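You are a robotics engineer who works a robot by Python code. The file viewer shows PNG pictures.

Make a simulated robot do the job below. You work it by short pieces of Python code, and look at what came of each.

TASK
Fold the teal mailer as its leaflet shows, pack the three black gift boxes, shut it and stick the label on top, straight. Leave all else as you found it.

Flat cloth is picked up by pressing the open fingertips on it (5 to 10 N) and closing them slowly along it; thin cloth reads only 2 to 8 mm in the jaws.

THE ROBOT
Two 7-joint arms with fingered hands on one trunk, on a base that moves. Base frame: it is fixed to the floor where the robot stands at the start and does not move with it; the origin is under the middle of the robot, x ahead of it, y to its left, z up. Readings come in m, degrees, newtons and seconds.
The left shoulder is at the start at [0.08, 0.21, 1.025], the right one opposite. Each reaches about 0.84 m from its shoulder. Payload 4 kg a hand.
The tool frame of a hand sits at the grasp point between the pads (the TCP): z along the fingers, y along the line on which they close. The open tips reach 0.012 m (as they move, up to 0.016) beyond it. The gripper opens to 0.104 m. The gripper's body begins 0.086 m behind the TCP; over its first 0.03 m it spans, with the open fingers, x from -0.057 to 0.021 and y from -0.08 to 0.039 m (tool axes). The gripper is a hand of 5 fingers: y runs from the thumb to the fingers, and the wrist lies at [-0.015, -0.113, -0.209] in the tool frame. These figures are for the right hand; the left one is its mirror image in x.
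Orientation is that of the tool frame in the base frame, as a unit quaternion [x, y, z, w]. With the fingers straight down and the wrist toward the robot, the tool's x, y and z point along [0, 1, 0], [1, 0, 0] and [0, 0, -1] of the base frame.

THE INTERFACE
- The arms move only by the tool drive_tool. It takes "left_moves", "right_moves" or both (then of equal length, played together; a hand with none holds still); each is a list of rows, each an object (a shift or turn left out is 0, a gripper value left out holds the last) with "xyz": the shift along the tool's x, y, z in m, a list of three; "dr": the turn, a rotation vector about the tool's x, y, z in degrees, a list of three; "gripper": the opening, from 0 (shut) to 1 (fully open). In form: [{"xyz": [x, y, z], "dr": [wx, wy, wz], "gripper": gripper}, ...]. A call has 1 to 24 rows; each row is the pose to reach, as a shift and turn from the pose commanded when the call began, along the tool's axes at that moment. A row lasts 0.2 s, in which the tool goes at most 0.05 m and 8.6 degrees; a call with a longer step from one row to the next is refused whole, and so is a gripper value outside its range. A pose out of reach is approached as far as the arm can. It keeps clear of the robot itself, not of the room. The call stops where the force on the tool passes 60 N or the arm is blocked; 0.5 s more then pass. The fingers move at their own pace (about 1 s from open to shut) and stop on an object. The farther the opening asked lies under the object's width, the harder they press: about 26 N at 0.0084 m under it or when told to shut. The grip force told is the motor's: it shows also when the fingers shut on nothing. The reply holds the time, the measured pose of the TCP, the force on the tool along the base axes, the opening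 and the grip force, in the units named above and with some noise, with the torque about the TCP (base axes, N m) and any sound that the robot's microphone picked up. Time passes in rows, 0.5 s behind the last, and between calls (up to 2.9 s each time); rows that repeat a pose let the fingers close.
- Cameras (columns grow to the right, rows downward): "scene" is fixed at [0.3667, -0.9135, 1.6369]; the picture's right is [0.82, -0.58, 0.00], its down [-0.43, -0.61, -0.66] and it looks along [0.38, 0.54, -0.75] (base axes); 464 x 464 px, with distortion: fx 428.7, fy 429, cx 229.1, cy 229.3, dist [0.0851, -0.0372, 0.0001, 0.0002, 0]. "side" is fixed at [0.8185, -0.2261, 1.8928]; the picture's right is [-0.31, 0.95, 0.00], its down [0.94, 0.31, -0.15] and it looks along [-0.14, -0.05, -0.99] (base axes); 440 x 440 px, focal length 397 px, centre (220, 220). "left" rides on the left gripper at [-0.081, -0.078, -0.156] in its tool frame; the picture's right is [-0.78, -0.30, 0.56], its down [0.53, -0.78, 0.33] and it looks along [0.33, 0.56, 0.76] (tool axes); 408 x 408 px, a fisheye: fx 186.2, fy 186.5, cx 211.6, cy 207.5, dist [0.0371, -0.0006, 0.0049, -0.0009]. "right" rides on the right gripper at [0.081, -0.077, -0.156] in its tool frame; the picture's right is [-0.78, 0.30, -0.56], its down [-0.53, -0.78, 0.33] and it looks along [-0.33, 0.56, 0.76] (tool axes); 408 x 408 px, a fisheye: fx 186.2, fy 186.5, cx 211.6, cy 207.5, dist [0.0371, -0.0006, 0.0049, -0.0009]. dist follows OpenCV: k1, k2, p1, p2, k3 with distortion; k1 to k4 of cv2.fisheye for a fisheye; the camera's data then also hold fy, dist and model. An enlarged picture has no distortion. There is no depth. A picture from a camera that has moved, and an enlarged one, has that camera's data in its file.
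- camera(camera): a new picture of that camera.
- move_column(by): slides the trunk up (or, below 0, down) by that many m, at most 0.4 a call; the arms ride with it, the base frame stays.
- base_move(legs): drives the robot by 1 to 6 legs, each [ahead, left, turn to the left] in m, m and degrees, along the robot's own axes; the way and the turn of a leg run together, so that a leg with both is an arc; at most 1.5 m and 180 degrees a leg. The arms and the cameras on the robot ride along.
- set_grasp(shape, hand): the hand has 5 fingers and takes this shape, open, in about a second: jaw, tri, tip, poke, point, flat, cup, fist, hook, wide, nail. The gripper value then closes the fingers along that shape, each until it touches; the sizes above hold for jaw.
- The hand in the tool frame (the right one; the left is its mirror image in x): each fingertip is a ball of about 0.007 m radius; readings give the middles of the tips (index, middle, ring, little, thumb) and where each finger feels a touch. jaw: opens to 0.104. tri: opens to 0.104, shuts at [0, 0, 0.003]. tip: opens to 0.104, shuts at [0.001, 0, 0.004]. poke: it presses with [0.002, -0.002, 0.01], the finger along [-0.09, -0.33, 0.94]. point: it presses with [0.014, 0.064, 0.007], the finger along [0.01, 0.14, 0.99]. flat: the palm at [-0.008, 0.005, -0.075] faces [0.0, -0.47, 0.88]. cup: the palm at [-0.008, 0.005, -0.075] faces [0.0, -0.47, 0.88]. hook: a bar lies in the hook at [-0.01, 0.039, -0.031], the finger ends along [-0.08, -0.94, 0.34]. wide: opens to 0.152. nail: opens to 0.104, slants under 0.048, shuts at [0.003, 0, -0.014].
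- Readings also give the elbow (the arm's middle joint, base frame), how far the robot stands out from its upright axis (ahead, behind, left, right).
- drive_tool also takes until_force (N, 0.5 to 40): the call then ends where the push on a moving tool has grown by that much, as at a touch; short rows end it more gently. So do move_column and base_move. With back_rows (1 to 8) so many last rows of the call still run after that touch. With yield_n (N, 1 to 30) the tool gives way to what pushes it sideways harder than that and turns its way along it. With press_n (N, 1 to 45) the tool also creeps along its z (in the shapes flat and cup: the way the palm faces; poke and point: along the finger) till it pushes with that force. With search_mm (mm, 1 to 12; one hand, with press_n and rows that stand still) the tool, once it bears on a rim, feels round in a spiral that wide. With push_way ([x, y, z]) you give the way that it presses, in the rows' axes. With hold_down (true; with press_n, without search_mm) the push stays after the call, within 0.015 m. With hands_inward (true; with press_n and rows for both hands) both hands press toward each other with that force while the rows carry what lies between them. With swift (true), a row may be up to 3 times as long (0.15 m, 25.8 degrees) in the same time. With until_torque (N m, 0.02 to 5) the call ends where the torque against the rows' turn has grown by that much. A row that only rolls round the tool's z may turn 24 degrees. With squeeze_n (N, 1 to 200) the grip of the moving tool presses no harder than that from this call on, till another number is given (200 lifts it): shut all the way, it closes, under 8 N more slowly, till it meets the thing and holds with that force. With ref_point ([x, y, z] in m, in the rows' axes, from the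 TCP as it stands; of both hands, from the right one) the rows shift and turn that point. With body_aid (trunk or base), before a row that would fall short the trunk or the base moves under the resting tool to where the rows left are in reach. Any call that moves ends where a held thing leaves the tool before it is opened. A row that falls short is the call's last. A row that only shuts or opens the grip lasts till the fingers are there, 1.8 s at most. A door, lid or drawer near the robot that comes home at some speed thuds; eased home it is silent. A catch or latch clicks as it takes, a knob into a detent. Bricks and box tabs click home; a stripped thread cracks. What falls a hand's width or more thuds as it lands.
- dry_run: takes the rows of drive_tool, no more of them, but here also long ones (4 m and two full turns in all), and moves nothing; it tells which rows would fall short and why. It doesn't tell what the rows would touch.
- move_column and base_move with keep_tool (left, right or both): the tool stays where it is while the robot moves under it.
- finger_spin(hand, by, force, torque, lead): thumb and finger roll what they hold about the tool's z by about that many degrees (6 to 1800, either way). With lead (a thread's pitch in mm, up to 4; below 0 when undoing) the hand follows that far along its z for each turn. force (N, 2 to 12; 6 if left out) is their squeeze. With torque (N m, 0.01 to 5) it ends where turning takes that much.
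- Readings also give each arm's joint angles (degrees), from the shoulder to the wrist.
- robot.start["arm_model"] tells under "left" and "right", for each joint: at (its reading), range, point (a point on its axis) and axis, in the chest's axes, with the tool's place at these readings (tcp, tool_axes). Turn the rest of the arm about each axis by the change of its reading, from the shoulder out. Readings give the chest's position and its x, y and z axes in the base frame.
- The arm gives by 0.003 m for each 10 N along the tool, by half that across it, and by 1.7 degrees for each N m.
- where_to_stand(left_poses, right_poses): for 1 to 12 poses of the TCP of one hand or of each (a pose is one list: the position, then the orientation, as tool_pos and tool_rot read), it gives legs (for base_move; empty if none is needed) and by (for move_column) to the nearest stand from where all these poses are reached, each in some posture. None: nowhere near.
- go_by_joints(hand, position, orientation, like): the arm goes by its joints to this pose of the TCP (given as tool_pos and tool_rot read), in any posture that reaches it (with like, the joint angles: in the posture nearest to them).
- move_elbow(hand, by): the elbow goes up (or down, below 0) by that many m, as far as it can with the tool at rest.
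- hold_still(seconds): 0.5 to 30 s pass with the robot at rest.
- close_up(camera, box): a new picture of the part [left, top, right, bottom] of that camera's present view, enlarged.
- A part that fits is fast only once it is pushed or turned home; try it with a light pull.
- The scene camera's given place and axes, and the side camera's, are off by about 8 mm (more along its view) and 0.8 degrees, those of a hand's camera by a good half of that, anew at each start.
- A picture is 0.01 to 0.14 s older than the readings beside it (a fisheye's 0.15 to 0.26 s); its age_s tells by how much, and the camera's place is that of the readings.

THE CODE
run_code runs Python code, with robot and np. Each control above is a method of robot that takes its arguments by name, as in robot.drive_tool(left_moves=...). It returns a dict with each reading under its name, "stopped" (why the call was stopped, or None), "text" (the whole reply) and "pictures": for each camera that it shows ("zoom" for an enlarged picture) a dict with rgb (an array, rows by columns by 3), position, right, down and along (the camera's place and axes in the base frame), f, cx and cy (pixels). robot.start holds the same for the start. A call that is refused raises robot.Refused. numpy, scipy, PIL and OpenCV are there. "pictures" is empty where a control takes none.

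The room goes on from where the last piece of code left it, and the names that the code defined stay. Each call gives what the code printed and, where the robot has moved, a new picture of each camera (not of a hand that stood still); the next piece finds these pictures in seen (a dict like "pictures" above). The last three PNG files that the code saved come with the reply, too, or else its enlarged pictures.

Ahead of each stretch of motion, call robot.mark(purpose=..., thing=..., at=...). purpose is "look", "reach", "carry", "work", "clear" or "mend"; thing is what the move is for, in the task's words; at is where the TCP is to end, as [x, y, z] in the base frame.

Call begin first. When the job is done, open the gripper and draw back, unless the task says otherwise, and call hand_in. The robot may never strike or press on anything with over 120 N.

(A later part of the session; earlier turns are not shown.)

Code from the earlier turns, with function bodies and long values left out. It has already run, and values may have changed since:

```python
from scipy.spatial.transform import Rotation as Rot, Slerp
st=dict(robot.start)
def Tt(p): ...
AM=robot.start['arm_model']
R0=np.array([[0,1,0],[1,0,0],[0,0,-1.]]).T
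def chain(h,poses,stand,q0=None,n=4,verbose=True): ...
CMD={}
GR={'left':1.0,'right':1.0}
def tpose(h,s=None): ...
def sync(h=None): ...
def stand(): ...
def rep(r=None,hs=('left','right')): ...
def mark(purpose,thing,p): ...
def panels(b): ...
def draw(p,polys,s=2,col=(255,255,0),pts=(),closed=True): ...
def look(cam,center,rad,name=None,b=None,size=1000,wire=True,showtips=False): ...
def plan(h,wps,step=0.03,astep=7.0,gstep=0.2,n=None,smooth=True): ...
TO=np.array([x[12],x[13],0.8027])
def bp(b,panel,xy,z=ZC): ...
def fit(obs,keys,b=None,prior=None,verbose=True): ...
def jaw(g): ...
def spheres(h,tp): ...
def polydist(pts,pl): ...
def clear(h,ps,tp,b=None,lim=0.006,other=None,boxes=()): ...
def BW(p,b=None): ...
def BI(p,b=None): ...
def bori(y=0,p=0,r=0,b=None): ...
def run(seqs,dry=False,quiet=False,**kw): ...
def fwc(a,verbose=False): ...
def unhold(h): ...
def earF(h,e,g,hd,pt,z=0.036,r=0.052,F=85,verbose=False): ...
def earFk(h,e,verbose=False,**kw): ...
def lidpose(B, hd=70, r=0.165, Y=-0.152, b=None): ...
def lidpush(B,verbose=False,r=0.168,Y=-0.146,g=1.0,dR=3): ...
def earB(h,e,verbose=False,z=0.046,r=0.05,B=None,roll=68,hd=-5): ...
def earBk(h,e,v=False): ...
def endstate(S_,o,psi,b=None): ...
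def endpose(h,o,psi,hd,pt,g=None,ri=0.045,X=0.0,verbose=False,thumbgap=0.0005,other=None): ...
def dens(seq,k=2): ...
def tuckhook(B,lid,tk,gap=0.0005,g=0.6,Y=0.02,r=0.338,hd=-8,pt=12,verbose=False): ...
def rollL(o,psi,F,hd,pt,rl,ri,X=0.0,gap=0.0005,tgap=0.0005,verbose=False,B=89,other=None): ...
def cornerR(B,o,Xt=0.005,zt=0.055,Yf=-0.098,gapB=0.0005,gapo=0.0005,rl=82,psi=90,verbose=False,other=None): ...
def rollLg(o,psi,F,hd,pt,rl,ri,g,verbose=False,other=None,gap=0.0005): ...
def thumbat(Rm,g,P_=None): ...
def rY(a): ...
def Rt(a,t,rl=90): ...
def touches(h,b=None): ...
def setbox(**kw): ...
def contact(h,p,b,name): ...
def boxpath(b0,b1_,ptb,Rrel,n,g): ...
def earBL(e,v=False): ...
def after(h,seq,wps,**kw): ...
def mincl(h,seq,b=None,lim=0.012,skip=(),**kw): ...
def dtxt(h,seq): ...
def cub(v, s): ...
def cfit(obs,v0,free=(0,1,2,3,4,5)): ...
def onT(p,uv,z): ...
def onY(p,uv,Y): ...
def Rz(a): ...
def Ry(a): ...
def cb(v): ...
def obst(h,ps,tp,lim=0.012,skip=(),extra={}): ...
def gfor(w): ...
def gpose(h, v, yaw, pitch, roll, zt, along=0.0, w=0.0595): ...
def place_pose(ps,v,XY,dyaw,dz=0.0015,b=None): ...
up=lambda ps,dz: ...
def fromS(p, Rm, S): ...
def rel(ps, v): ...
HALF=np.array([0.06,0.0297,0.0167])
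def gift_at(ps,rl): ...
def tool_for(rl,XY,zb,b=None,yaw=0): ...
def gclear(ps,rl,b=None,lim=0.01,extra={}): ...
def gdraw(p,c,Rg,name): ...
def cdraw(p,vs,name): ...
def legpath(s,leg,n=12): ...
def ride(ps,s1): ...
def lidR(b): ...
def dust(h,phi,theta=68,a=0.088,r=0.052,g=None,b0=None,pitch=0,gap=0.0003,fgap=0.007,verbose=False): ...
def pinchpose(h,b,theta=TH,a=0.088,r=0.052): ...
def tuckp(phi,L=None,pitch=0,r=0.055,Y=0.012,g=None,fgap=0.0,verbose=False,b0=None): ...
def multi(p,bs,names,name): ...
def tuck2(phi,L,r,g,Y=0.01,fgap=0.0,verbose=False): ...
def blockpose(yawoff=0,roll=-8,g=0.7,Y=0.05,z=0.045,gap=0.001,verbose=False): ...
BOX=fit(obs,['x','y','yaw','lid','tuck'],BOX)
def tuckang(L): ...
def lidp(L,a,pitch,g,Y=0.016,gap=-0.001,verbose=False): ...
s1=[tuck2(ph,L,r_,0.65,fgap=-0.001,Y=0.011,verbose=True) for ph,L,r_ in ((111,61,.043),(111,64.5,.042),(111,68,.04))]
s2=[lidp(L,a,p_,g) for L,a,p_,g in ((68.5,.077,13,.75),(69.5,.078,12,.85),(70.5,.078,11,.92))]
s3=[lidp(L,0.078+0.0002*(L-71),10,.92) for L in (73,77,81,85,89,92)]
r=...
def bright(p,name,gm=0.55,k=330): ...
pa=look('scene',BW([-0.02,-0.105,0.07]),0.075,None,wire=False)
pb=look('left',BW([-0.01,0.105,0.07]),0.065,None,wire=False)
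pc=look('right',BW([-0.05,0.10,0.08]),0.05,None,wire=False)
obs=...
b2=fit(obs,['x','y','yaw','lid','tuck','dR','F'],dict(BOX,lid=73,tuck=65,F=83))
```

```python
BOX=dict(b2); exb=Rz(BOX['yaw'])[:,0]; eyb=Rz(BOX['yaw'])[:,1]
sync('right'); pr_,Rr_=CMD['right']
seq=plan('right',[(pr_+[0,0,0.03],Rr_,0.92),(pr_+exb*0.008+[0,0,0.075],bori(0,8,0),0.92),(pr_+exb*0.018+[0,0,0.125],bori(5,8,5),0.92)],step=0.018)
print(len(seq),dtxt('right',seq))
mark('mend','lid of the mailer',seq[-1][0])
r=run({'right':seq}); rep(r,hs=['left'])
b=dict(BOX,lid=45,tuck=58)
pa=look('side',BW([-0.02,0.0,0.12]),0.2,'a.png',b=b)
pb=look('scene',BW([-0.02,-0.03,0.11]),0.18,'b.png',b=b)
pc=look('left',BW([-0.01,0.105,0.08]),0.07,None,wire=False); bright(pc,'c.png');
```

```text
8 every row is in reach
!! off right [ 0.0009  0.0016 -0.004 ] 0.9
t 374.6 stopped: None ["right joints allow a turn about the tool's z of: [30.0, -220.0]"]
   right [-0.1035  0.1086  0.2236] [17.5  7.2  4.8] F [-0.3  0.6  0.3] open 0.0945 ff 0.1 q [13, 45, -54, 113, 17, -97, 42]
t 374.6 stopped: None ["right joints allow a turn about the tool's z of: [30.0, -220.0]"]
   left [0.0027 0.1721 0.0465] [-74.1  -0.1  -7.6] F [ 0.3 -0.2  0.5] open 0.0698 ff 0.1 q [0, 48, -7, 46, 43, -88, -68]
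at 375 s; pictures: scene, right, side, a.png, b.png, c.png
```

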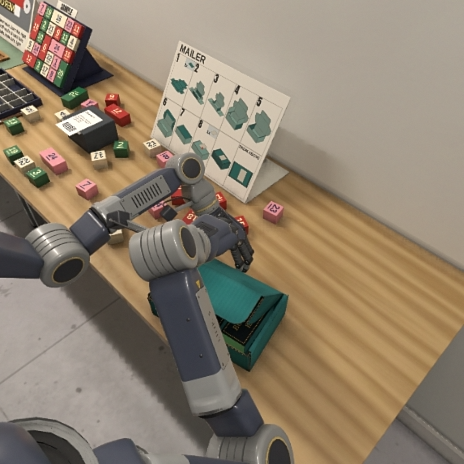

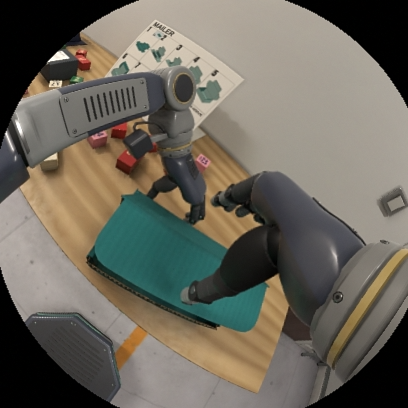

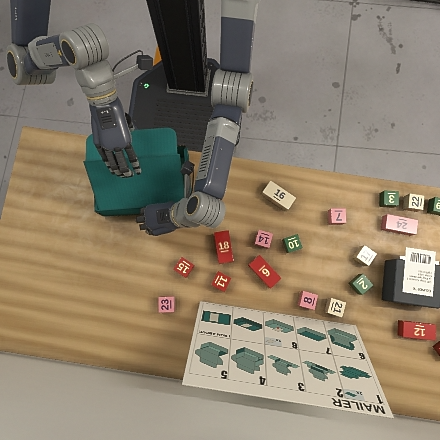

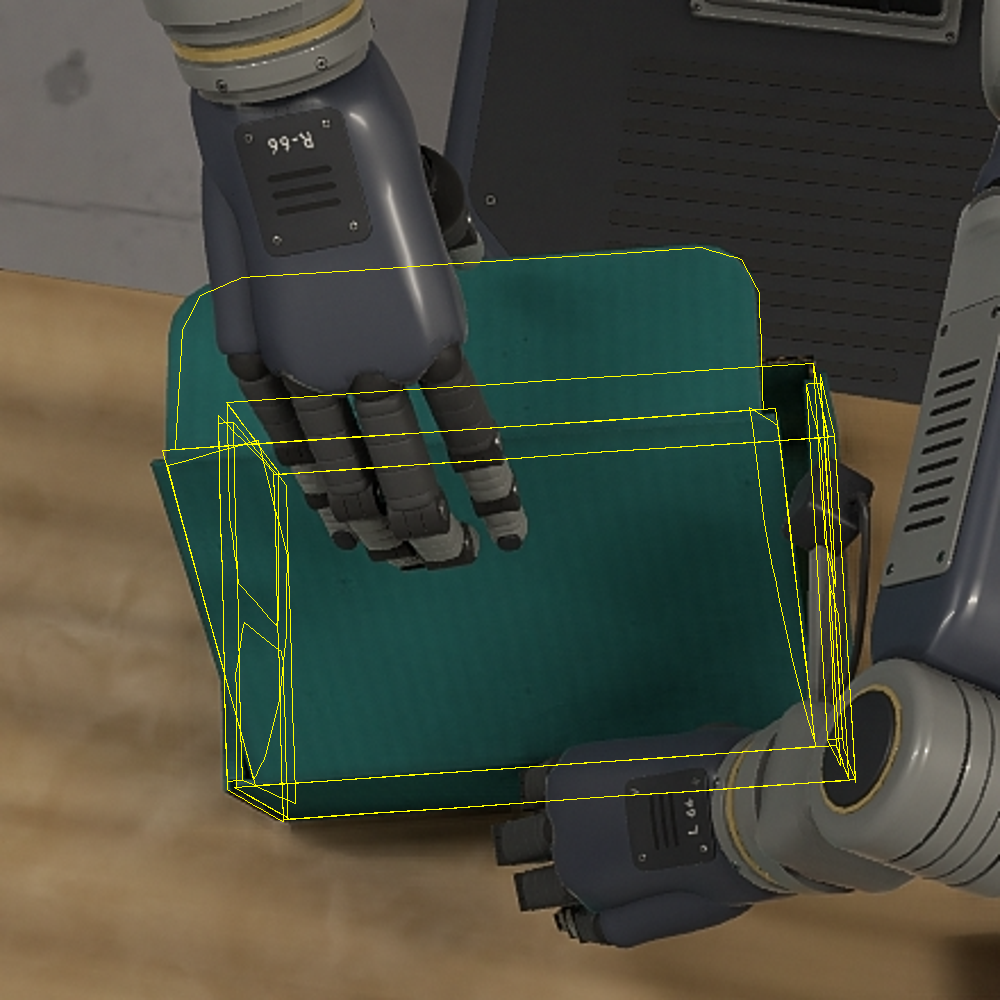

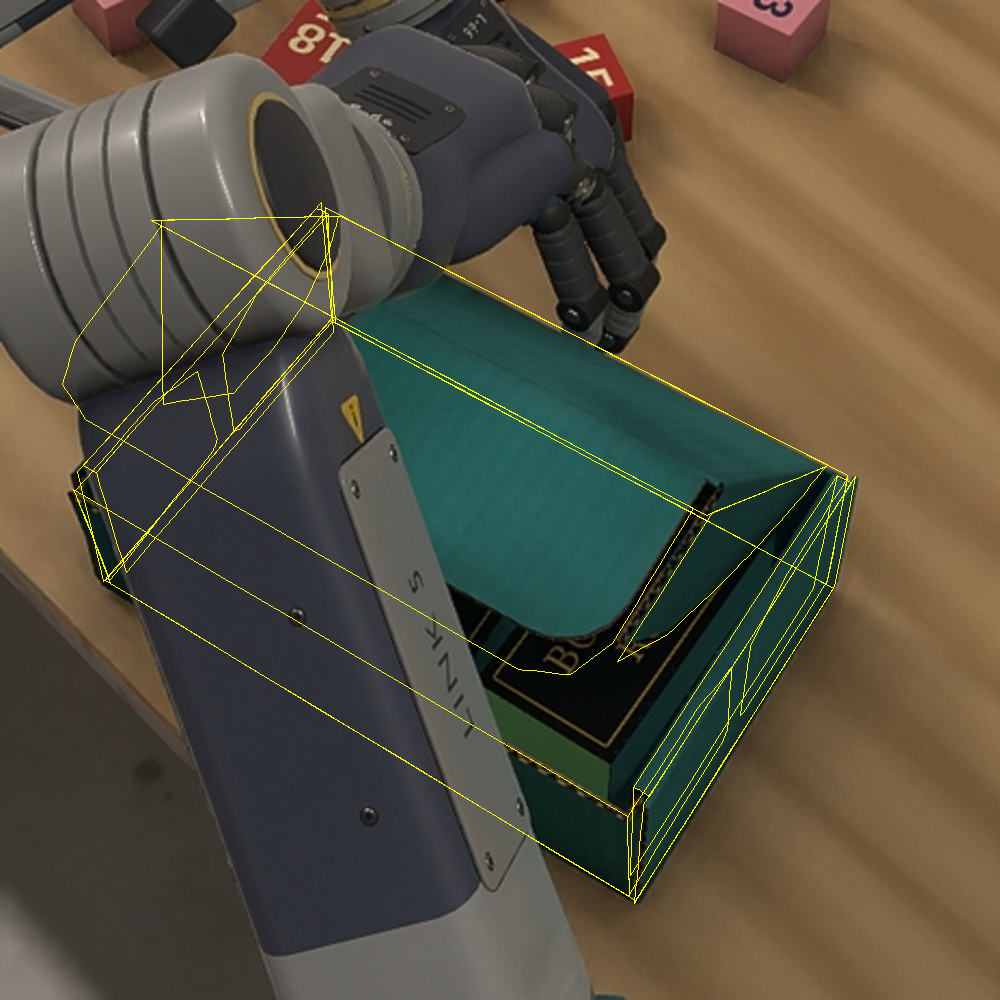

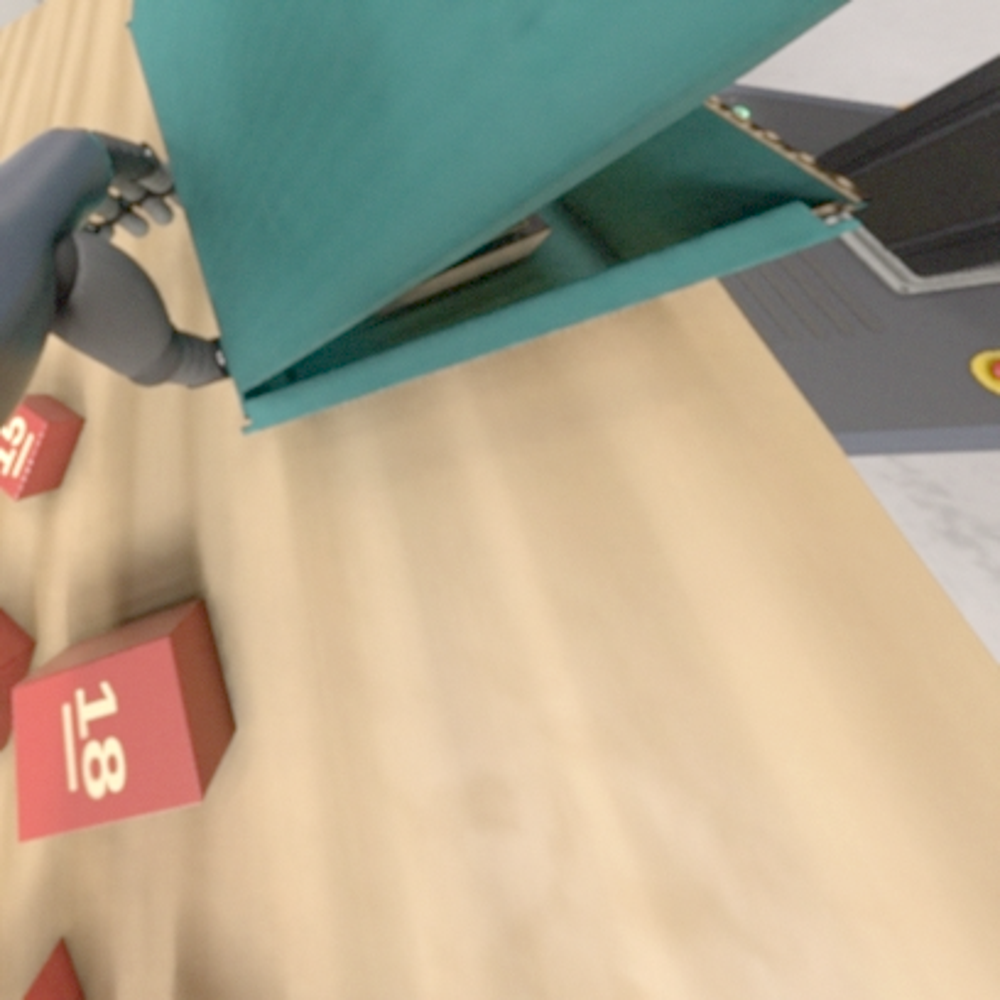

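```python
obs=[(pa,(151,461),'lid',(0.3035,-0.1115)),(pa,(779,420),'lid',(0.3035,0.1115)),(pa,(226,795),'oR',(0.0775,-0.201)),(pa,(284,822),'base',(0.0765,-0.1225)),(pa,(700,246),'tuck',(0.3755,0.086)),(pa,(168,325),'tuck',(0.354,-0.107)),(pa,(813,357),'F',(-0.1535,0.1197)),
 (pb,(857,478),'oR',(0.0775,-0.201)),(pb,(646,793),'oR',(-0.0775,-0.201)),(pb,(636,903),'base',(-0.0765,-0.1225)),(pb,(720,482),'lid',(0.3035,-0.1115)),(pb,(575,638),'tuck',(0.369,-0.101)),(pb,(615,648),'dR',(0.272,-0.18)),(pb,(628,822),'F',(-0.1535,-0.1197))]
BOX=fit(obs,['x','y','yaw','lid','tuck','dR','F'],dict(BOX,lid=40,tuck=52))
exb=Rz(BOX['yaw'])[:,0]; eyb=Rz(BOX['yaw'])[:,1]
print('ROSE front outer/inner',np.round(BI(onT(pb,(609,766),0.0349)),4),np.round(BI(onT(pb,(475,683),0.0349)),4),'back',np.round(BI(onT(pb,(768,545),0.0349)),4),'JAS outer front',np.round(BI(onT(pc,(535,215),0.0349)),4))
def sqpose(th,X0,g=1.0,z=0.0349,Y0=0,verbose=False):
    tp=jaw(g); lo,hi=-10,10
    for _ in range(16):
        pt=(lo+hi)/2; T_=tp@bori(90,pt,-th).T
        if T_[0,2]>T_[4,2]: hi=pt
        else: lo=pt
    Rm=bori(90,pt,-th); T_=tp@Rm.T; p=BW([X0,Y0,z+0.007])-(T_[0]+T_[4])/2
    if verbose: print(th,X0,'pitch %.1f'%pt,clear('right',(p,Rm),tp,BOX,0.012,other=('left',tpose('left'),jaw(0.7))))
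    return (p,Rm)
for th in (35,40,45,50):
    for X0 in (-0.02,-0.01,0.0,0.01): sqpose(th,X0,verbose=True)
```

```text
{'x': (-0.0725, 0.7), 'y': (0.1052, 0.4), 'yaw': (12.6891, 0.2), 'lid': (41.9282, 0.5), 'tuck': (51.9184, 1.9), 'dR': (103.4166, 1.0), 'F': (82.796, 0.9)}
res mm [2.5 1.3 1.6 0.6 1.6 2.5 0.7 1.  3.2 1.2 3.1 1.5 2.4 1.4]
ROSE front outer/inner [-0.0527 -0.0952  0.0349] [-0.0512 -0.0364  0.0349] back [ 0.0592 -0.099   0.0349] JAS outer front [-0.0489  0.0847  0.0349]
35 -0.02 pitch 2.5 {'palm:tuck': 4, 'wrist:tuck': -23}
35 -0.01 pitch 2.5 {'palm:lid': 9, 'palm:tuck': 4, 'wrist:tuck': -29}
35 0.0 pitch 2.5 {'lit1:lid': 9, 'palm:lid': 3, 'palm:tuck': 5, 'wrist:tuck': -31, 'wrist:dR': 9}
35 0.01 pitch 2.5 {'lit1:lid': 4, 'lit2:lid': 9, 'palm:lid': -4, 'wrist:lid': 3, 'palm:tuck': 6, 'wrist:tuck': -31, 'wrist:dR': 6}
40 -0.02 pitch 2.9 {'idx1:F': 9, 'thb1:F': 8, 'palm:F': 9, 'palm:tuck': 7, 'wrist:tuck': -16}
40 -0.01 pitch 2.9 {'palm:tuck': 8, 'wrist:tuck': -23}
40 0.0 pitch 2.9 {'palm:tuck': 9, 'wrist:tuck': -32}
40 0.01 pitch 2.9 {'lit1:lid': 9, 'palm:lid': 5, 'palm:tuck': 9, 'wrist:tuck': -39, 'wrist:dR': 8}
45 -0.02 pitch 3.4 {'idx1:F': 3, 'thb1:F': 2, 'palm:F': 5, 'palm:tuck': 9, 'wrist:tuck': -5}
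45 -0.01 pitch 3.4 {'idx1:F': 9, 'thb1:F': 7, 'palm:F': 9, 'wrist:tuck': -11}
45 0.0 pitch 3.4 {'wrist:tuck': -19}
45 0.01 pitch 3.4 {'wrist:tuck': -27, 'wrist:dR': 9}
50 -0.02 pitch 3.9 {'idx1:F': -4, 'thb1:F': -5, 'palm:F': 0, 'wrist:tuck': 7}
50 -0.01 pitch 3.9 {'idx1:F': 2, 'thb1:F': 0, 'palm:F': 2, 'wrist:tuck': 3}
50 0.0 pitch 3.9 {'idx1:F': 9, 'thb1:F': 5, 'palm:F': 7, 'wrist:tuck': -5}
50 0.01 pitch 3.9 {'thb1:F': 9, 'palm:F': 9, 'wrist:tuck': -12, 'wrist:dR': 9}
at 375 s; pictures: none, as the robot has not moved
```

```python
def giftboxes(dy=0):
    return [('ROSE',BW([0.008,-0.0672+dy,0.0182]),BOX['yaw']-1.5,HALF),('IRIS',BW([0.004,-0.001,0.0182]),BOX['yaw'],HALF),('JAS',BW([0.009,0.061,0.0182]),BOX['yaw'],HALF)]
def nudge(yw,pt,th,g,X,Y=-0.1045,z=0.0325):
    Rm=bori(yw,pt,-th); return (BW([X,Y,z])-Rm@jaw(g)[4],Rm)
res=[]
for yw in (60,67,74,81,88):
  for pt in (-5,0,5,10):
    for th in (38,44,50):
      for g in (0.4,0.7):
        for X in (-0.025,-0.012,0.0):
            ps=nudge(yw,pt,th,g,X); c=clear('right',ps,jaw(g),BOX,0.02,boxes=giftboxes())
            hard=min([v for k_,v in c.items() if not k_.endswith('tuck') and k_ not in('thbT:ROSE','thb2:ROSE','thbT:iR')]+[20]); soft=min([v for k_,v in c.items() if k_.endswith('tuck')]+[20])
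            res.append((min(hard,4)+0.2*min(soft,5),hard,soft,yw,pt,th,g,X))
res.sort(reverse=True)
for x_ in res[:12]: print(x_)
_,_,_,yw,pt,th,g,X=res[0]; print(clear('right',nudge(yw,pt,th,g,X),jaw(g),BOX,0.01,boxes=giftboxes()))
```

```text
(-1.0, -2, 6, 67, 10, 38, 0.7, -0.025)
(-1.4, -2, 3, 60, 10, 38, 0.7, -0.025)
(-2.0, -3, 9, 81, 10, 38, 0.7, -0.025)
(-2.0, -3, 9, 74, 10, 38, 0.7, -0.025)
(-3.0, -4, 9, 74, 10, 44, 0.7, -0.012)
(-3.0, -4, 9, 67, 10, 44, 0.7, -0.012)
(-3.0, -4, 8, 60, 10, 44, 0.7, -0.012)
(-3.6, -3, -3, 60, 10, 38, 0.7, -0.012)
(-4.0, -5, 20, 74, 10, 50, 0.7, 0.0)
(-4.0, -5, 9, 67, 10, 50, 0.7, 0.0)
(-4.0, -5, 9, 60, 10, 50, 0.7, 0.0)
(-5.0, -6, 20, 88, 10, 44, 0.7, -0.012)
{'thb1:F': 0, 'wrist:tuck': 6, 'palm:dR': -2, 'thb2:eFR': 6, 'thbT:eFR': 7, 'thb2:oR': 9, 'thbT:oR': 9, 'thb1:iR': 8, 'thb2:iR': 3, 'thbT:iR': 4, 'thb2:ROSE': 1, 'thbT:ROSE': 1, 'idx2:IRIS': 2, 'idxT:IRIS': -2, 'midT:IRIS': 8}
at 375 s; pictures: none, as the robot has not moved
```

```python
from scipy.optimize import minimize
Pn_=panels(BOX); GB=giftboxes()
def fastclear(ps,tp,names=('F','iR','sR','dR','dL','lid','tuck','iL'),gb=None):
    nm,c,r=spheres('right',tp); c=ps[0]+c@ps[1].T; out={}
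    for k_ in names: out[k_]=polydist(c,Pn_[k_][1])-r-0.00075
    for k_,cen,yaw,half in (gb or GB):
        q=np.abs((c-cen)@Rz(yaw))-half; out[k_]=np.linalg.norm(np.maximum(q,0),axis=1)+np.minimum(q.max(1),0)-r
    return nm,out
def cost(v):
    yw,pt,th,g,X,z=v[0],v[1],v[2],v[3]/100,v[4]/1000,v[5]/1000
    if not(0.2<=g<=1 and -0.04<=X<=0.01 and 0.028<=z<=0.0345 and 40<=yw<=100): return 1e3
    ps=nudge(yw,pt,th,g,X,z=z); nm,o=fastclear(ps,jaw(g)); tb=np.array([n_ in('thbT','thb2') for n_ in nm]); c=0
    for k_,d in o.items():
        if k_=='ROSE': d=d[~tb]
        want={'tuck':0.004,'iR':0.003}.get(k_,0.007); w={'tuck':0.15,'dR':0.7}.get(k_,1)
        c+=w*max(0,want-d.min())**2*1e6
    return c+0.002*(X*1000+15)**2
best=None
for v0 in ([67,12,40,70,-22,33],[74,12,46,70,-12,33],[60,14,45,50,-15,33]):
    s_=minimize(cost,v0,method='Nelder-Mead',options=dict(maxfev=350,initial_simplex=np.vstack([v0,np.array(v0)+np.diag([6,3,4,12,6,1])])))
    print(np.round(s_.x,1),round(s_.fun,2))
    if best is None or s_.fun<best.fun: best=s_
yw,pt,th,g,X,z=best.x; NP=(yw,pt,th,g/100,X/1000); NZ=z/1000
print(clear('right',nudge(*NP,z=NZ),jaw(NP[3]),BOX,0.012,boxes=GB))
```

```text
[ 54.7  14.4  41.3  90.6 -18.8  33.6] 0.07
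[ 58.   15.1  41.9  96.8 -17.5  34.5] 0.02
[ 54.7  14.4  41.3  90.7 -18.8  33.6] 0.07
{'thb1:F': 7, 'lit2:lid': 7, 'litT:lid': 7, 'wrist:tuck': 4, 'palm:dR': 7, 'thb2:eFR': 8, 'thbT:eFR': 7, 'thb2:oR': 9, 'thbT:oR': 9, 'thb2:iR': 5, 'thbT:iR': 4, 'thb2:ROSE': -1, 'thbT:ROSE': 1, 'idxT:IRIS': 9}
at 375 s; pictures: none, as the robot has not moved
```

```python
NP=(55,15.5,41,0.92,-0.019); pN=nudge(*NP,z=0.032); RN=pN[1]; zN=RN[:,2]; G_=0.92
print(np.round(BI(pN[0]),3),np.round(Rz(-BOX['yaw'])@zN,2))
sync('right'); sl_=Slerp([0,1],Rot.from_matrix([CMD['right'][1],RN]))
wIn=[(BW([-0.055,-0.09,0.225]),sl_(0.35).as_matrix(),G_),(BW([-0.095,-0.175,0.19]),sl_(0.8).as_matrix(),G_),(BW([-0.105,-0.15,0.128]),RN,G_),(BW([-0.085,-0.06,0.112]),RN,G_),(pN[0]-zN*0.055+[0,0,0.008]+eyb*0.002,RN,G_),(pN[0]-zN*0.018+[0,0,0.004]-eyb*0.002,RN,G_)]
sIn=plan('right',wIn,step=0.024)+[(pN[0]-zN*0.006+[0,0,0.001]-eyb*0.001,RN,G_),pN+(G_,)]
print(len(sIn),dtxt('right',sIn))
for i,a_ in enumerate(sIn):
    c=clear('right',a_[:2],jaw(G_),BOX,0.008,boxes=GB,other=('left',tpose('left'),jaw(0.7)))
    if c: print(i,np.round(BI(a_[0]),3),c)
chain('right',[a_[:2] for a_ in sIn[::3]],stand());
```

```text
[ 0.002 -0.055  0.045] [ 0.67 -0.14 -0.73]
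22 every row is in reach
9 [-0.1   -0.17   0.169] {'idx2:tuck': 4}
10 [-0.105 -0.16   0.142] {'mid1:tuck': 2, 'mid2:tuck': -5, 'rng2:tuck': 4}
11 [-0.105 -0.148  0.127] {'mid1:tuck': 2, 'mid2:tuck': 4, 'rng1:tuck': -1, 'rng2:tuck': -4, 'lit2:tuck': 3, 'litT:tuck': 4}
12 [-0.1   -0.129  0.122] {'mid1:tuck': 4, 'rng1:tuck': -9, 'rng2:tuck': -4, 'lit1:tuck': 5, 'lit2:tuck': -8, 'litT:tuck': 4}
13 [-0.095 -0.103  0.119] {'mid1:tuck': 3, 'rng1:tuck': -10, 'rng2:tuck': 0, 'lit1:tuck': -3, 'lit2:tuck': -8, 'litT:tuck': 8}
14 [-0.089 -0.077  0.116] {'mid1:tuck': 3, 'rng1:tuck': -10, 'rng2:tuck': 3, 'lit1:tuck': -6, 'lit2:tuck': -8}
15 [-0.084 -0.058  0.111] {'mid1:tuck': 6, 'rng1:tuck': -8, 'lit1:tuck': -10, 'lit2:tuck': -5, 'palm:tuck': 4}
16 [-0.065 -0.047  0.105] {'thbT:F': 6, 'mid1:tuck': 2, 'rng1:tuck': -9, 'lit1:tuck': -9, 'lit2:tuck': 3, 'palm:tuck': -15}
17 [-0.039 -0.044  0.096] {'lit2:lid': 5, 'litT:lid': 5, 'rng1:tuck': -1, 'lit1:tuck': -10, 'palm:tuck': -15}
18 [-0.023 -0.047  0.082] {'lit1:lid': 7, 'lit2:lid': 2, 'litT:lid': 2, 'lit1:tuck': 0, 'palm:tuck': -17, 'wrist:tuck': 6}
19 [-0.01  -0.054  0.062] {'thb1:F': 7, 'lit2:lid': 5, 'litT:lid': 5, 'palm:tuck': 1, 'wrist:tuck': 1, 'thbT:eFR': 8, 'thb2:iR': 5, 'thbT:iR': 4}
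20 [-0.002 -0.055  0.05 ] {'thb1:F': 6, 'lit2:lid': 7, 'litT:lid': 7, 'wrist:tuck': 3, 'thb2:eFR': 8, 'thbT:eFR': 7, 'thb2:iR': 5, 'thbT:iR': 4, 'thb2:ROSE': 1, 'thbT:ROSE': 1, 'OTHER rngT/idx1': 34}
21 [ 0.002 -0.055  0.045] {'thb1:F': 5, 'lit2:lid': 8, 'litT:lid': 8, 'wrist:tuck': 6, 'palm:dR': 5, 'thb2:eFR': 8, 'thbT:eFR': 7, 'thb2:iR': 5, 'thbT:iR': 4, 'thb2:ROSE': -2, 'thbT:ROSE': 1, 'idxT:IRIS': 7, 'OTHER rngT/idx2': 30}
right [-0.104  0.084  0.224] q [ 22.  46. -59. 116.  21. -93.  36.] err 0.0000 elbow [-0.3  -0.2   0.21] margin 22
right [-0.106  0.014  0.225] q [ 46.  44. -69. 124.  30. -82.  15.] err 0.0000 elbow [-0.35 -0.27  0.21] margin 23
right [-0.116 -0.06   0.211] q [ 78.  38. -81. 128.  46. -67. -24.] err 0.0000 elbow [-0.46 -0.3   0.19] margin 19
right [-0.133 -0.083  0.169] q [ 100.   51. -106.  126.   60.  -41.  -53.] err 0.0000 elbow [-0.54 -0.35  0.24] margin 7
right [-0.142 -0.043  0.122] q [  94.   57. -123.  123.   41.  -23.  -43.] err 0.0000 elbow [-0.51 -0.37  0.27] margin 13
right [-0.142  0.03   0.111] q [  83.   44. -123.  121.   14.  -32.  -23.] err 0.0000 elbow [-0.47 -0.33  0.22] margin 24
right [-0.084  0.054  0.082] q [  67.   41. -111.  107.   17.  -29.  -24.] err 0.0000 elbow [-0.41 -0.31  0.21] margin 36
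right [-0.058  0.053  0.045] q [  63.   39. -108.   97.   20.  -22.  -28.] err 0.0000 elbow [-0.41 -0.29  0.2 ] margin 39
at 375 s; pictures: scene, side
```

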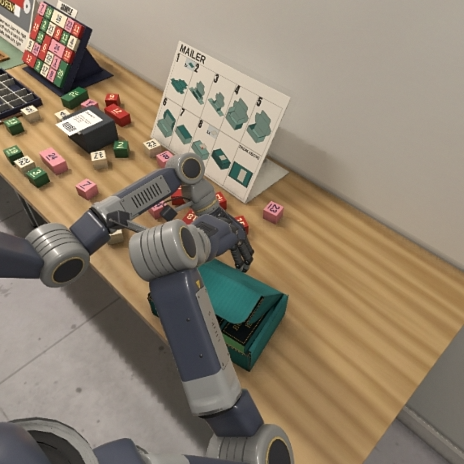

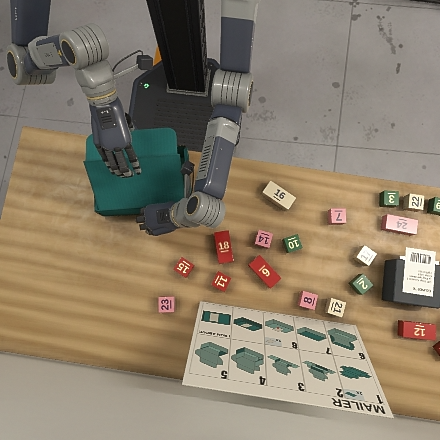

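```python
print(BOX)
p1=look('scene',BW([0,0,0.08]),0.2,'a.png',wire=False)
p2=look('right',BW([0,0,0.08]),0.2,'b.png',wire=False)
p3=look('side',BW([0,0,0.08]),0.2,'c.png',wire=False)
```

```text
{'x': -0.0725, 'y': 0.1052, 'yaw': 12.6891, 'z': 0, 'tx': 0, 'ty': 0, 'F': 82.796, 'B': 90, 'lid': 41.9282, 'tuck': 51.9184, 'dL': 103, 'dR': 103.4166, 'eFL': 90, 'eFR': 90, 'eBL': 90, 'eBR': 90, 'oL': 90, 'oR': 90, 'sL': 90, 'sR': 90, 'iL': 90, 'iR': 90}
at 375 s; pictures: a.png, b.png, c.png
```

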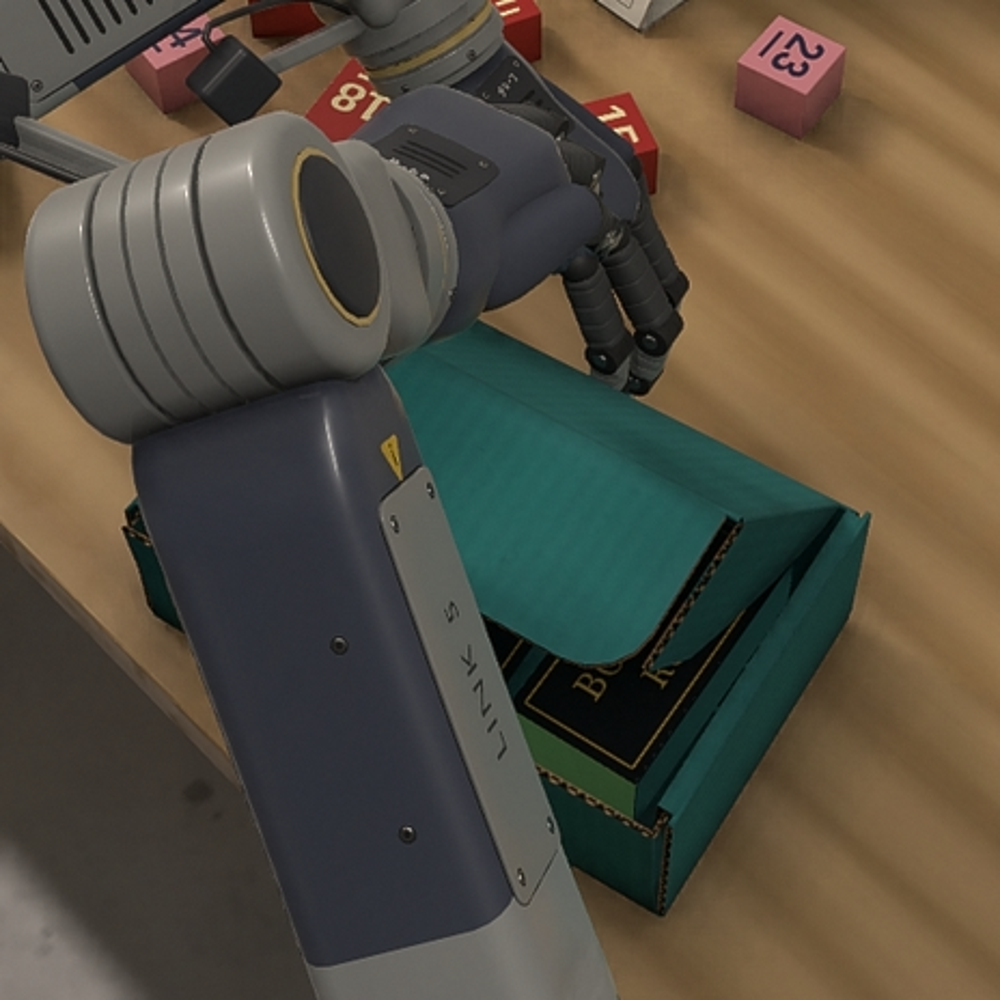

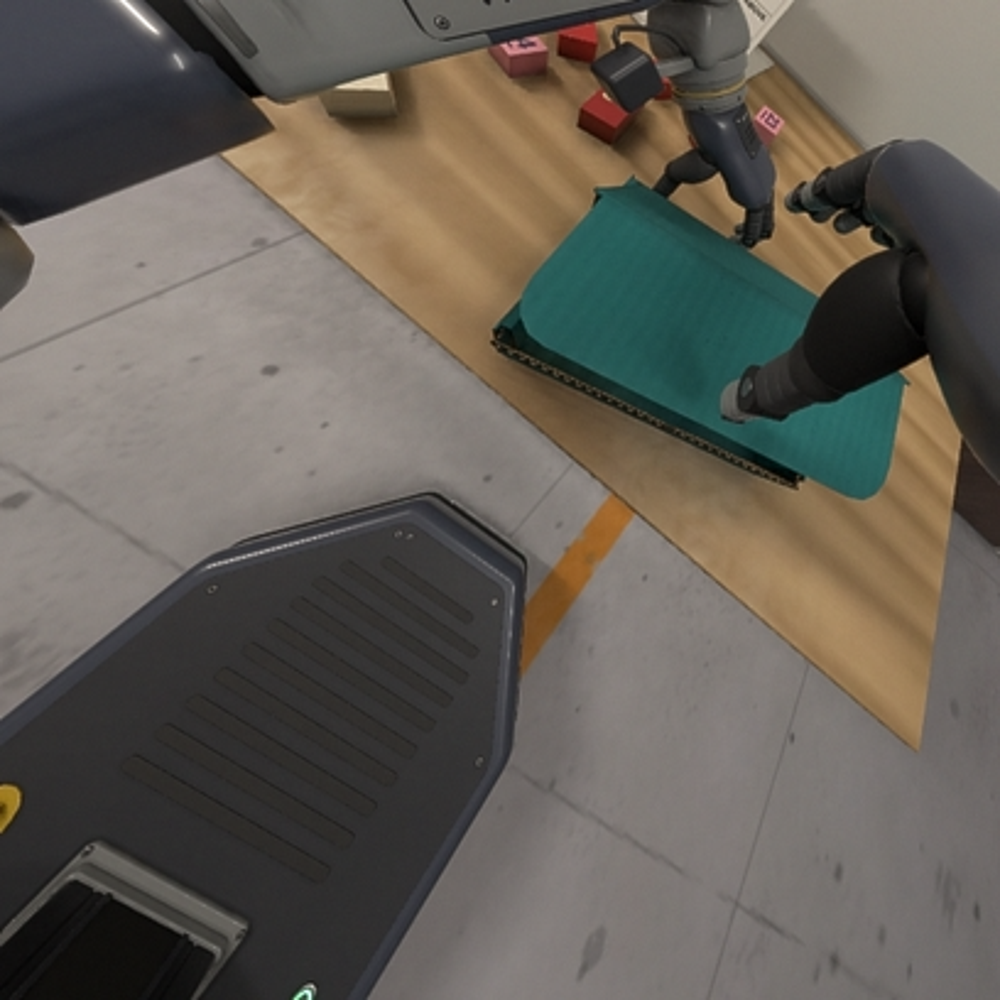

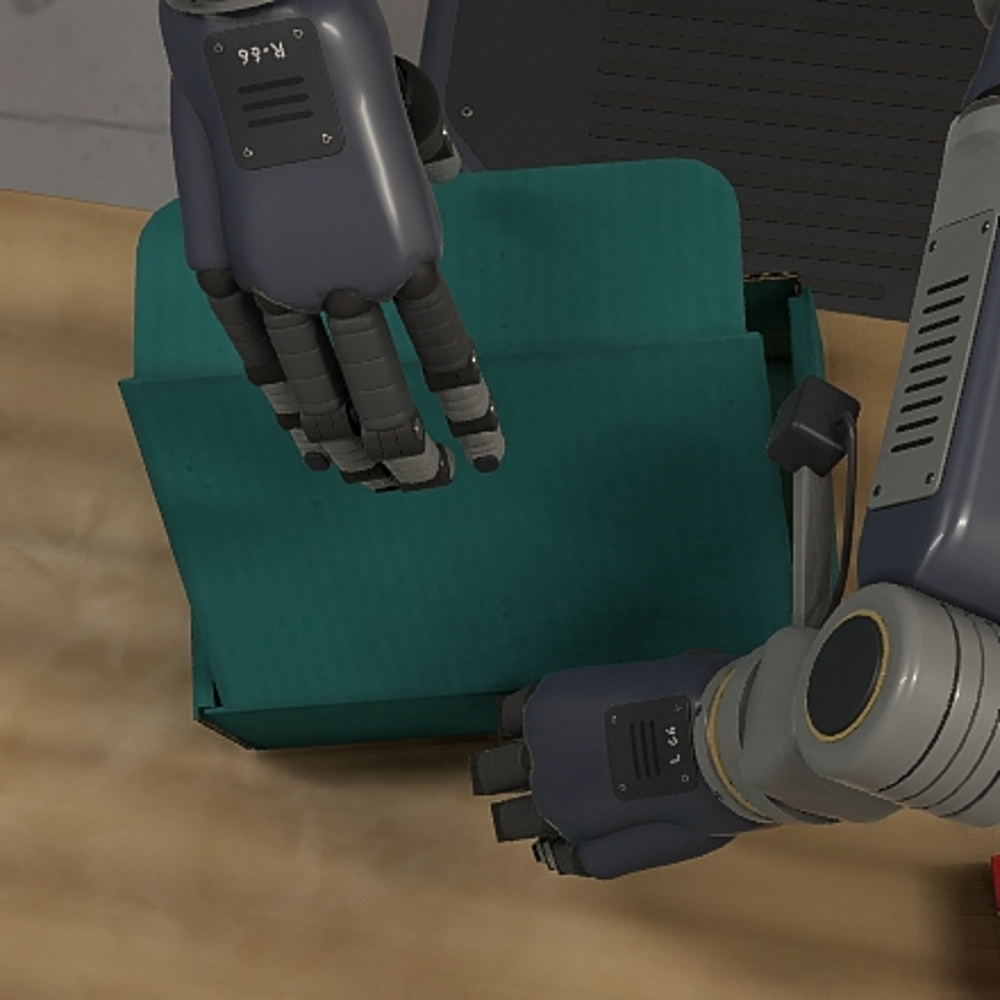

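```python
import time
from scipy.optimize import least_squares
print(np.round(BI(pN[0] if isinstance(pN,tuple) else pN),4) if not isinstance(pN,tuple) or True else '')
psN=nudge(*NP,z=0.032)
print('tips',np.round(np.array([BI(psN[0]+psN[1]@t) for t in jaw(NP[3])]),3))
print('wrist',np.round(psN[0]+psN[1]@np.array([-0.015,-0.113,-0.209]),3))
print(stand(), st['right_joint angles'])
print(AM['right']['point'][:2], AM['right']['range'])
Pn_=panels(BOX)
t0=time.time(); nm,o=fastclear(psN,jaw(0.92)); print(time.time()-t0,{k:(nm[v.argmin()],round(v.min()*1000,1)) for k,v in o.items()})
```

```text
[ 0.0024 -0.0545  0.0448]
tips [[ 0.023 -0.004  0.05 ]
 [ 0.034 -0.011  0.06 ]
 [ 0.043 -0.017  0.074]
 [ 0.038 -0.023  0.097]
 [-0.019 -0.105  0.032]]
wrist [-0.214 -0.062  0.184]
(np.float64(-0.5708749966902867), np.float64(0.08915501988631906), np.float64(2.295191814379134), 1.2299) [12.7, 45.2, -54.2, 113.4, 17.4, -97.3, 42.0]
[[0.078, -0.2077, 0.0707], [0.0781, -0.2079, 0.0007]] [[-107.0, 107.0], [-66.0, 124.0], [-147.0, 147.0], [2.0, 147.0], [-164.0, 164.0], [-115.0, 115.0], [-172.0, 172.0]]
0.006476879119873047 {'F': ('thb1', np.float64(5.5)), 'iR': ('thbT', np.float64(3.7)), 'sR': ('thb1', np.float64(21.4)), 'dR': ('palm', np.float64(5.3)), 'dL': ('idx1', np.float64(84.2)), 'lid': ('litT', np.float64(7.9)), 'tuck': ('wrist', np.float64(5.9)), 'iL': ('idx1', np.float64(104.1)), 'ROSE': ('thb2', np.float64(-1.7)), 'IRIS': ('idxT', np.float64(7.3)), 'JAS': ('idx2', np.float64(29.8))}
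at 375 s; pictures: none, as the robot has not moved
```

```python
GG=np.linspace(0,1,21)
SPH={h:np.array([spheres(h,jaw(g))[1] for g in GG]) for h in ('left','right')}
SNM,_,SR=spheres('right',jaw(0.5))
def sphs(h,Ps,Rms,Gs):
    Gs=np.clip(Gs,0,1); i=np.minimum((Gs*20).astype(int),19); f=(Gs*20-i)[:,None,None]
    c=SPH[h][i]*(1-f)+SPH[h][i+1]*f
    return Ps[:,None,:]+np.einsum('nij,nkj->nki',Rms,c)
def pathclear(Ps,Rms,Gs,names,gb,h='right',Pn=None):
    Pn=Pn or Pn_
    c=sphs(h,Ps,Rms,Gs); n,k,_=c.shape; cf=c.reshape(-1,3); out={}
    for k_ in names: out[k_]=(polydist(cf,Pn[k_][1]).reshape(n,k)-SR-0.00075)
    for k_,cen,yaw,half in gb:
        q=np.abs((cf-cen)@Rz(yaw))-half; out[k_]=(np.linalg.norm(np.maximum(q,0),axis=1)+np.minimum(q.max(1),0)).reshape(n,k)-SR
    return out
S0=stand(); SHR=np.array([S0[0],S0[1],S0[3]-TO[2]])+Rz(S0[2])@np.array([0.078,-0.2079,0.0007])
print('shoulder',SHR)
WR=np.array([-0.015,-0.113,-0.209])
def vec2pose(v): return BW(v[:3]), bori(v[3]*100,v[4]*100,v[5]*100), v[6]*10
def pose2vec(p,Rm,g,y0=None):
    f=lambda a: Rot.from_matrix(bori(*a).T@Rm).as_rotvec()
    a=least_squares(f,y0 if y0 is not None else [0,0,0]).x
    return np.r_[BI(p),a/100,g/10]
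vN=np.r_[BI(psN[0]),NP[0]/100,NP[1]/100,-NP[2]/100,NP[3]/10]
v0=pose2vec(*CMD['right'],GR['right'])
print(np.round(v0,4),np.round(vN,4))
def batch(V):
    Ps=np.array([BOX['x'],BOX['y'],0])+V[:,:3]@Rz(BOX['yaw']).T
    Rms=(Rot.from_euler('z',V[:,3:4]*100+BOX['yaw'],degrees=True)*Rot.from_euler('x',V[:,5:6]*100,degrees=True)*Rot.from_euler('y',-V[:,4:5]*100,degrees=True)).as_matrix()@R0
    return Ps,Rms,V[:,6]*10
Ps,Rms,Gs=batch(np.array([v0,vN])); print(np.abs(Ps[1]-psN[0]).max(),np.abs(Rms[1]-psN[1]).max())
for w in sIn[::3]: print(np.round(pose2vec(*w),3))
```

```text
shoulder [-0.4846 -0.1155  0.4279]
[-0.0294  0.0102  0.2236  0.0485  0.0718  0.0477  0.092 ] [ 0.0024 -0.0545  0.0448  0.55    0.155  -0.41    0.092 ]
6.938893903907228e-18 3.3306690738754696e-16
[-0.035 -0.014  0.224  0.089  0.093  0.016  0.092]
[-0.053 -0.081  0.225  0.205  0.141 -0.087  0.092]
[-0.079 -0.152  0.211  0.342  0.173 -0.222  0.092]
[-0.1   -0.17   0.169  0.476  0.17  -0.349  0.092]
[-0.1   -0.129  0.122  0.55   0.155 -0.41   0.092]
[-0.084 -0.058  0.111  0.55   0.155 -0.41   0.092]
[-0.023 -0.047  0.082  0.55   0.155 -0.41   0.092]
[ 0.002 -0.055  0.045  0.55   0.155 -0.41   0.092]
at 375 s; pictures: none, as the robot has not moved
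```

```python
from scipy.interpolate import CubicSpline
NAMES=('F','iR','sR','oR','dR','dL','lid','tuck')
MARG={'F':0.006,'iR':0.0035,'sR':0.005,'oR':0.002,'dR':0.005,'dL':0.005,'lid':0.007,'tuck':0.006,'ROSE':-0.0017,'IRIS':0.005,'JAS':0.005}
K=7; NS=43
def mkpath(x,ns=NS):
    Wp=np.vstack([v0,x.reshape(K,7),vN]); t=np.linspace(0,1,K+2)
    return CubicSpline(t,Wp,bc_type='natural')(np.linspace(0,1,ns))
def resid(x):
    V=mkpath(x); Ps,Rms,Gs=batch(V); o=pathclear(Ps,Rms,Gs,NAMES,GB); r=[]
    for k_,d in o.items():
        pen=np.maximum(0,MARG[k_]-d); r.append(30*np.sqrt((pen**2).sum(1)+1e-12))
    wr=Ps+Rms@WR; r.append(10*np.maximum(0,0.235-np.linalg.norm(wr-SHR,axis=1)))
    dV=np.diff(V,axis=0)*np.array([1,1,1,0.35,0.35,0.35,1]); r.append(0.6*dV.ravel()); r.append(1.5*np.diff(dV,axis=0).ravel())
    r.append(30*np.maximum(0,V[:,6]-0.1)); r.append(30*np.maximum(0,0.01-V[:,6]))
    return np.concatenate(r)
x0=np.array([[-0.06,-0.06,0.225,0.2,0.2,-0.1,0.07],[-0.10,-0.13,0.21,0.35,0.3,-0.25,0.05],[-0.13,-0.15,0.15,0.45,0.3,-0.35,0.05],[-0.11,-0.11,0.11,0.5,0.3,-0.45,0.05],[-0.07,-0.075,0.10,0.55,0.25,-0.45,0.06],[-0.035,-0.06,0.085,0.55,0.2,-0.43,0.075],[-0.01,-0.055,0.062,0.55,0.17,-0.42,0.088]]).ravel()
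t0=time.time(); r=resid(x0); print(time.time()-t0, (r**2).sum())
sol=least_squares(resid,x0,max_nfev=14,diff_step=None,x_scale=np.tile([1,1,1,3,3,3,1],K)*0.01); print(time.time()-t0,(sol.fun**2).sum())
def showpath(V):
    Ps,Rms,Gs=batch(V); o=pathclear(Ps,Rms,Gs,NAMES,GB)
    for i in range(len(V)):
        wr=Ps[i]+Rms[i]@WR
        print(i,np.round(V[i,:3],3),np.round(V[i,3:6]*100).astype(int),round(V[i,6]*10,2),'ws %.3f'%np.linalg.norm(wr-SHR),{k:(SNM[d[i].argmin()],round(d[i].min()*1000)) for k,d in o.items() if d[i].min()<0.007})
showpath(mkpath(sol.x,25))
```

```text
0.02544403076171875 10.425886834040588
9.182101726531982 0.010506021609252996
0 [-0.029  0.01   0.224] [5 7 5] 0.92 ws 0.301 {}
1 [-0.033 -0.015  0.222] [11 13  1] 0.85 ws 0.276 {}
2 [-0.038 -0.041  0.22 ] [18 18 -3] 0.77 ws 0.256 {}
3 [-0.047 -0.068  0.219] [24 22 -7] 0.69 ws 0.243 {'tuck': ('thbT', 7)}
4 [-0.059 -0.096  0.218] [ 30  24 -11] 0.62 ws 0.236 {}
5 [-0.074 -0.121  0.214] [ 34  26 -15] 0.55 ws 0.235 {}
6 [-0.089 -0.139  0.2  ] [ 38  28 -21] 0.49 ws 0.237 {}
7 [-0.1   -0.147  0.174] [ 41  30 -29] 0.46 ws 0.247 {'tuck': ('idx2', 5)}
8 [-0.107 -0.147  0.143] [ 44  32 -35] 0.43 ws 0.270 {'tuck': ('mid2', 7)}
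9 [-0.109 -0.142  0.117] [ 48  35 -39] 0.4 ws 0.305 {}
10 [-0.105 -0.135  0.104] [ 55  38 -39] 0.35 ws 0.343 {}
11 [-0.099 -0.127  0.1  ] [ 63  40 -37] 0.29 ws 0.376 {}
12 [-0.093 -0.118  0.1  ] [ 70  39 -38] 0.23 ws 0.390 {}
13 [-0.089 -0.109  0.099] [ 74  33 -43] 0.18 ws 0.377 {'F': ('thbT', 6), 'oR': ('thbT', 5)}
14 [-0.085 -0.1    0.097] [ 76  25 -52] 0.16 ws 0.347 {'F': ('thb2', 7), 'iR': ('thbT', 6), 'sR': ('thbT', 6), 'oR': ('thbT', 6)}
15 [-0.077 -0.091  0.095] [ 77  15 -60] 0.19 ws 0.321 {'F': ('idx2', 7), 'iR': ('thbT', 6), 'sR': ('thbT', 6)}
16 [-0.064 -0.082  0.092] [ 78   5 -66] 0.3 ws 0.311 {'iR': ('thb2', 6), 'sR': ('thb2', 6)}
17 [-0.048 -0.074  0.09 ] [ 78  -2 -70] 0.43 ws 0.315 {'iR': ('thb2', 7), 'sR': ('thb2', 7)}
18 [-0.031 -0.068  0.087] [ 77  -6 -71] 0.55 ws 0.325 {'iR': ('thb2', 7), 'sR': ('thb2', 7)}
19 [-0.018 -0.065  0.081] [ 73  -4 -69] 0.61 ws 0.334 {'F': ('thb1', 6), 'iR': ('thbT', 5), 'sR': ('thbT', 5), 'dR': ('thbT', 5), 'tuck': ('palm', 5)}
20 [-0.008 -0.065  0.075] [ 67   0 -64] 0.65 ws 0.341 {'F': ('thb1', 6), 'iR': ('thbT', 4), 'sR': ('thb2', 5), 'dR': ('thbT', 5), 'tuck': ('palm', 6)}
21 [-0.001 -0.064  0.068] [ 62   6 -59] 0.68 ws 0.347 {'F': ('thb1', 6), 'iR': ('thbT', 4)}
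22 [ 0.002 -0.062  0.06 ] [ 59  10 -53] 0.74 ws 0.354 {'F': ('thb1', 6), 'iR': ('thbT', 4)}
23 [ 0.003 -0.058  0.053] [ 56  13 -47] 0.83 ws 0.360 {'F': ('thb1', 6), 'iR': ('thbT', 3), 'tuck': ('wrist', 6), 'ROSE': ('thbT', 5)}
24 [ 0.002 -0.055  0.045] [ 55  16 -41] 0.92 ws 0.368 {'F': ('thb1', 5), 'iR': ('thbT', 4), 'dR': ('palm', 5), 'tuck': ('wrist', 6), 'ROSE': ('thb2', -2)}
at 375 s; pictures: none, as the robot has not moved
```

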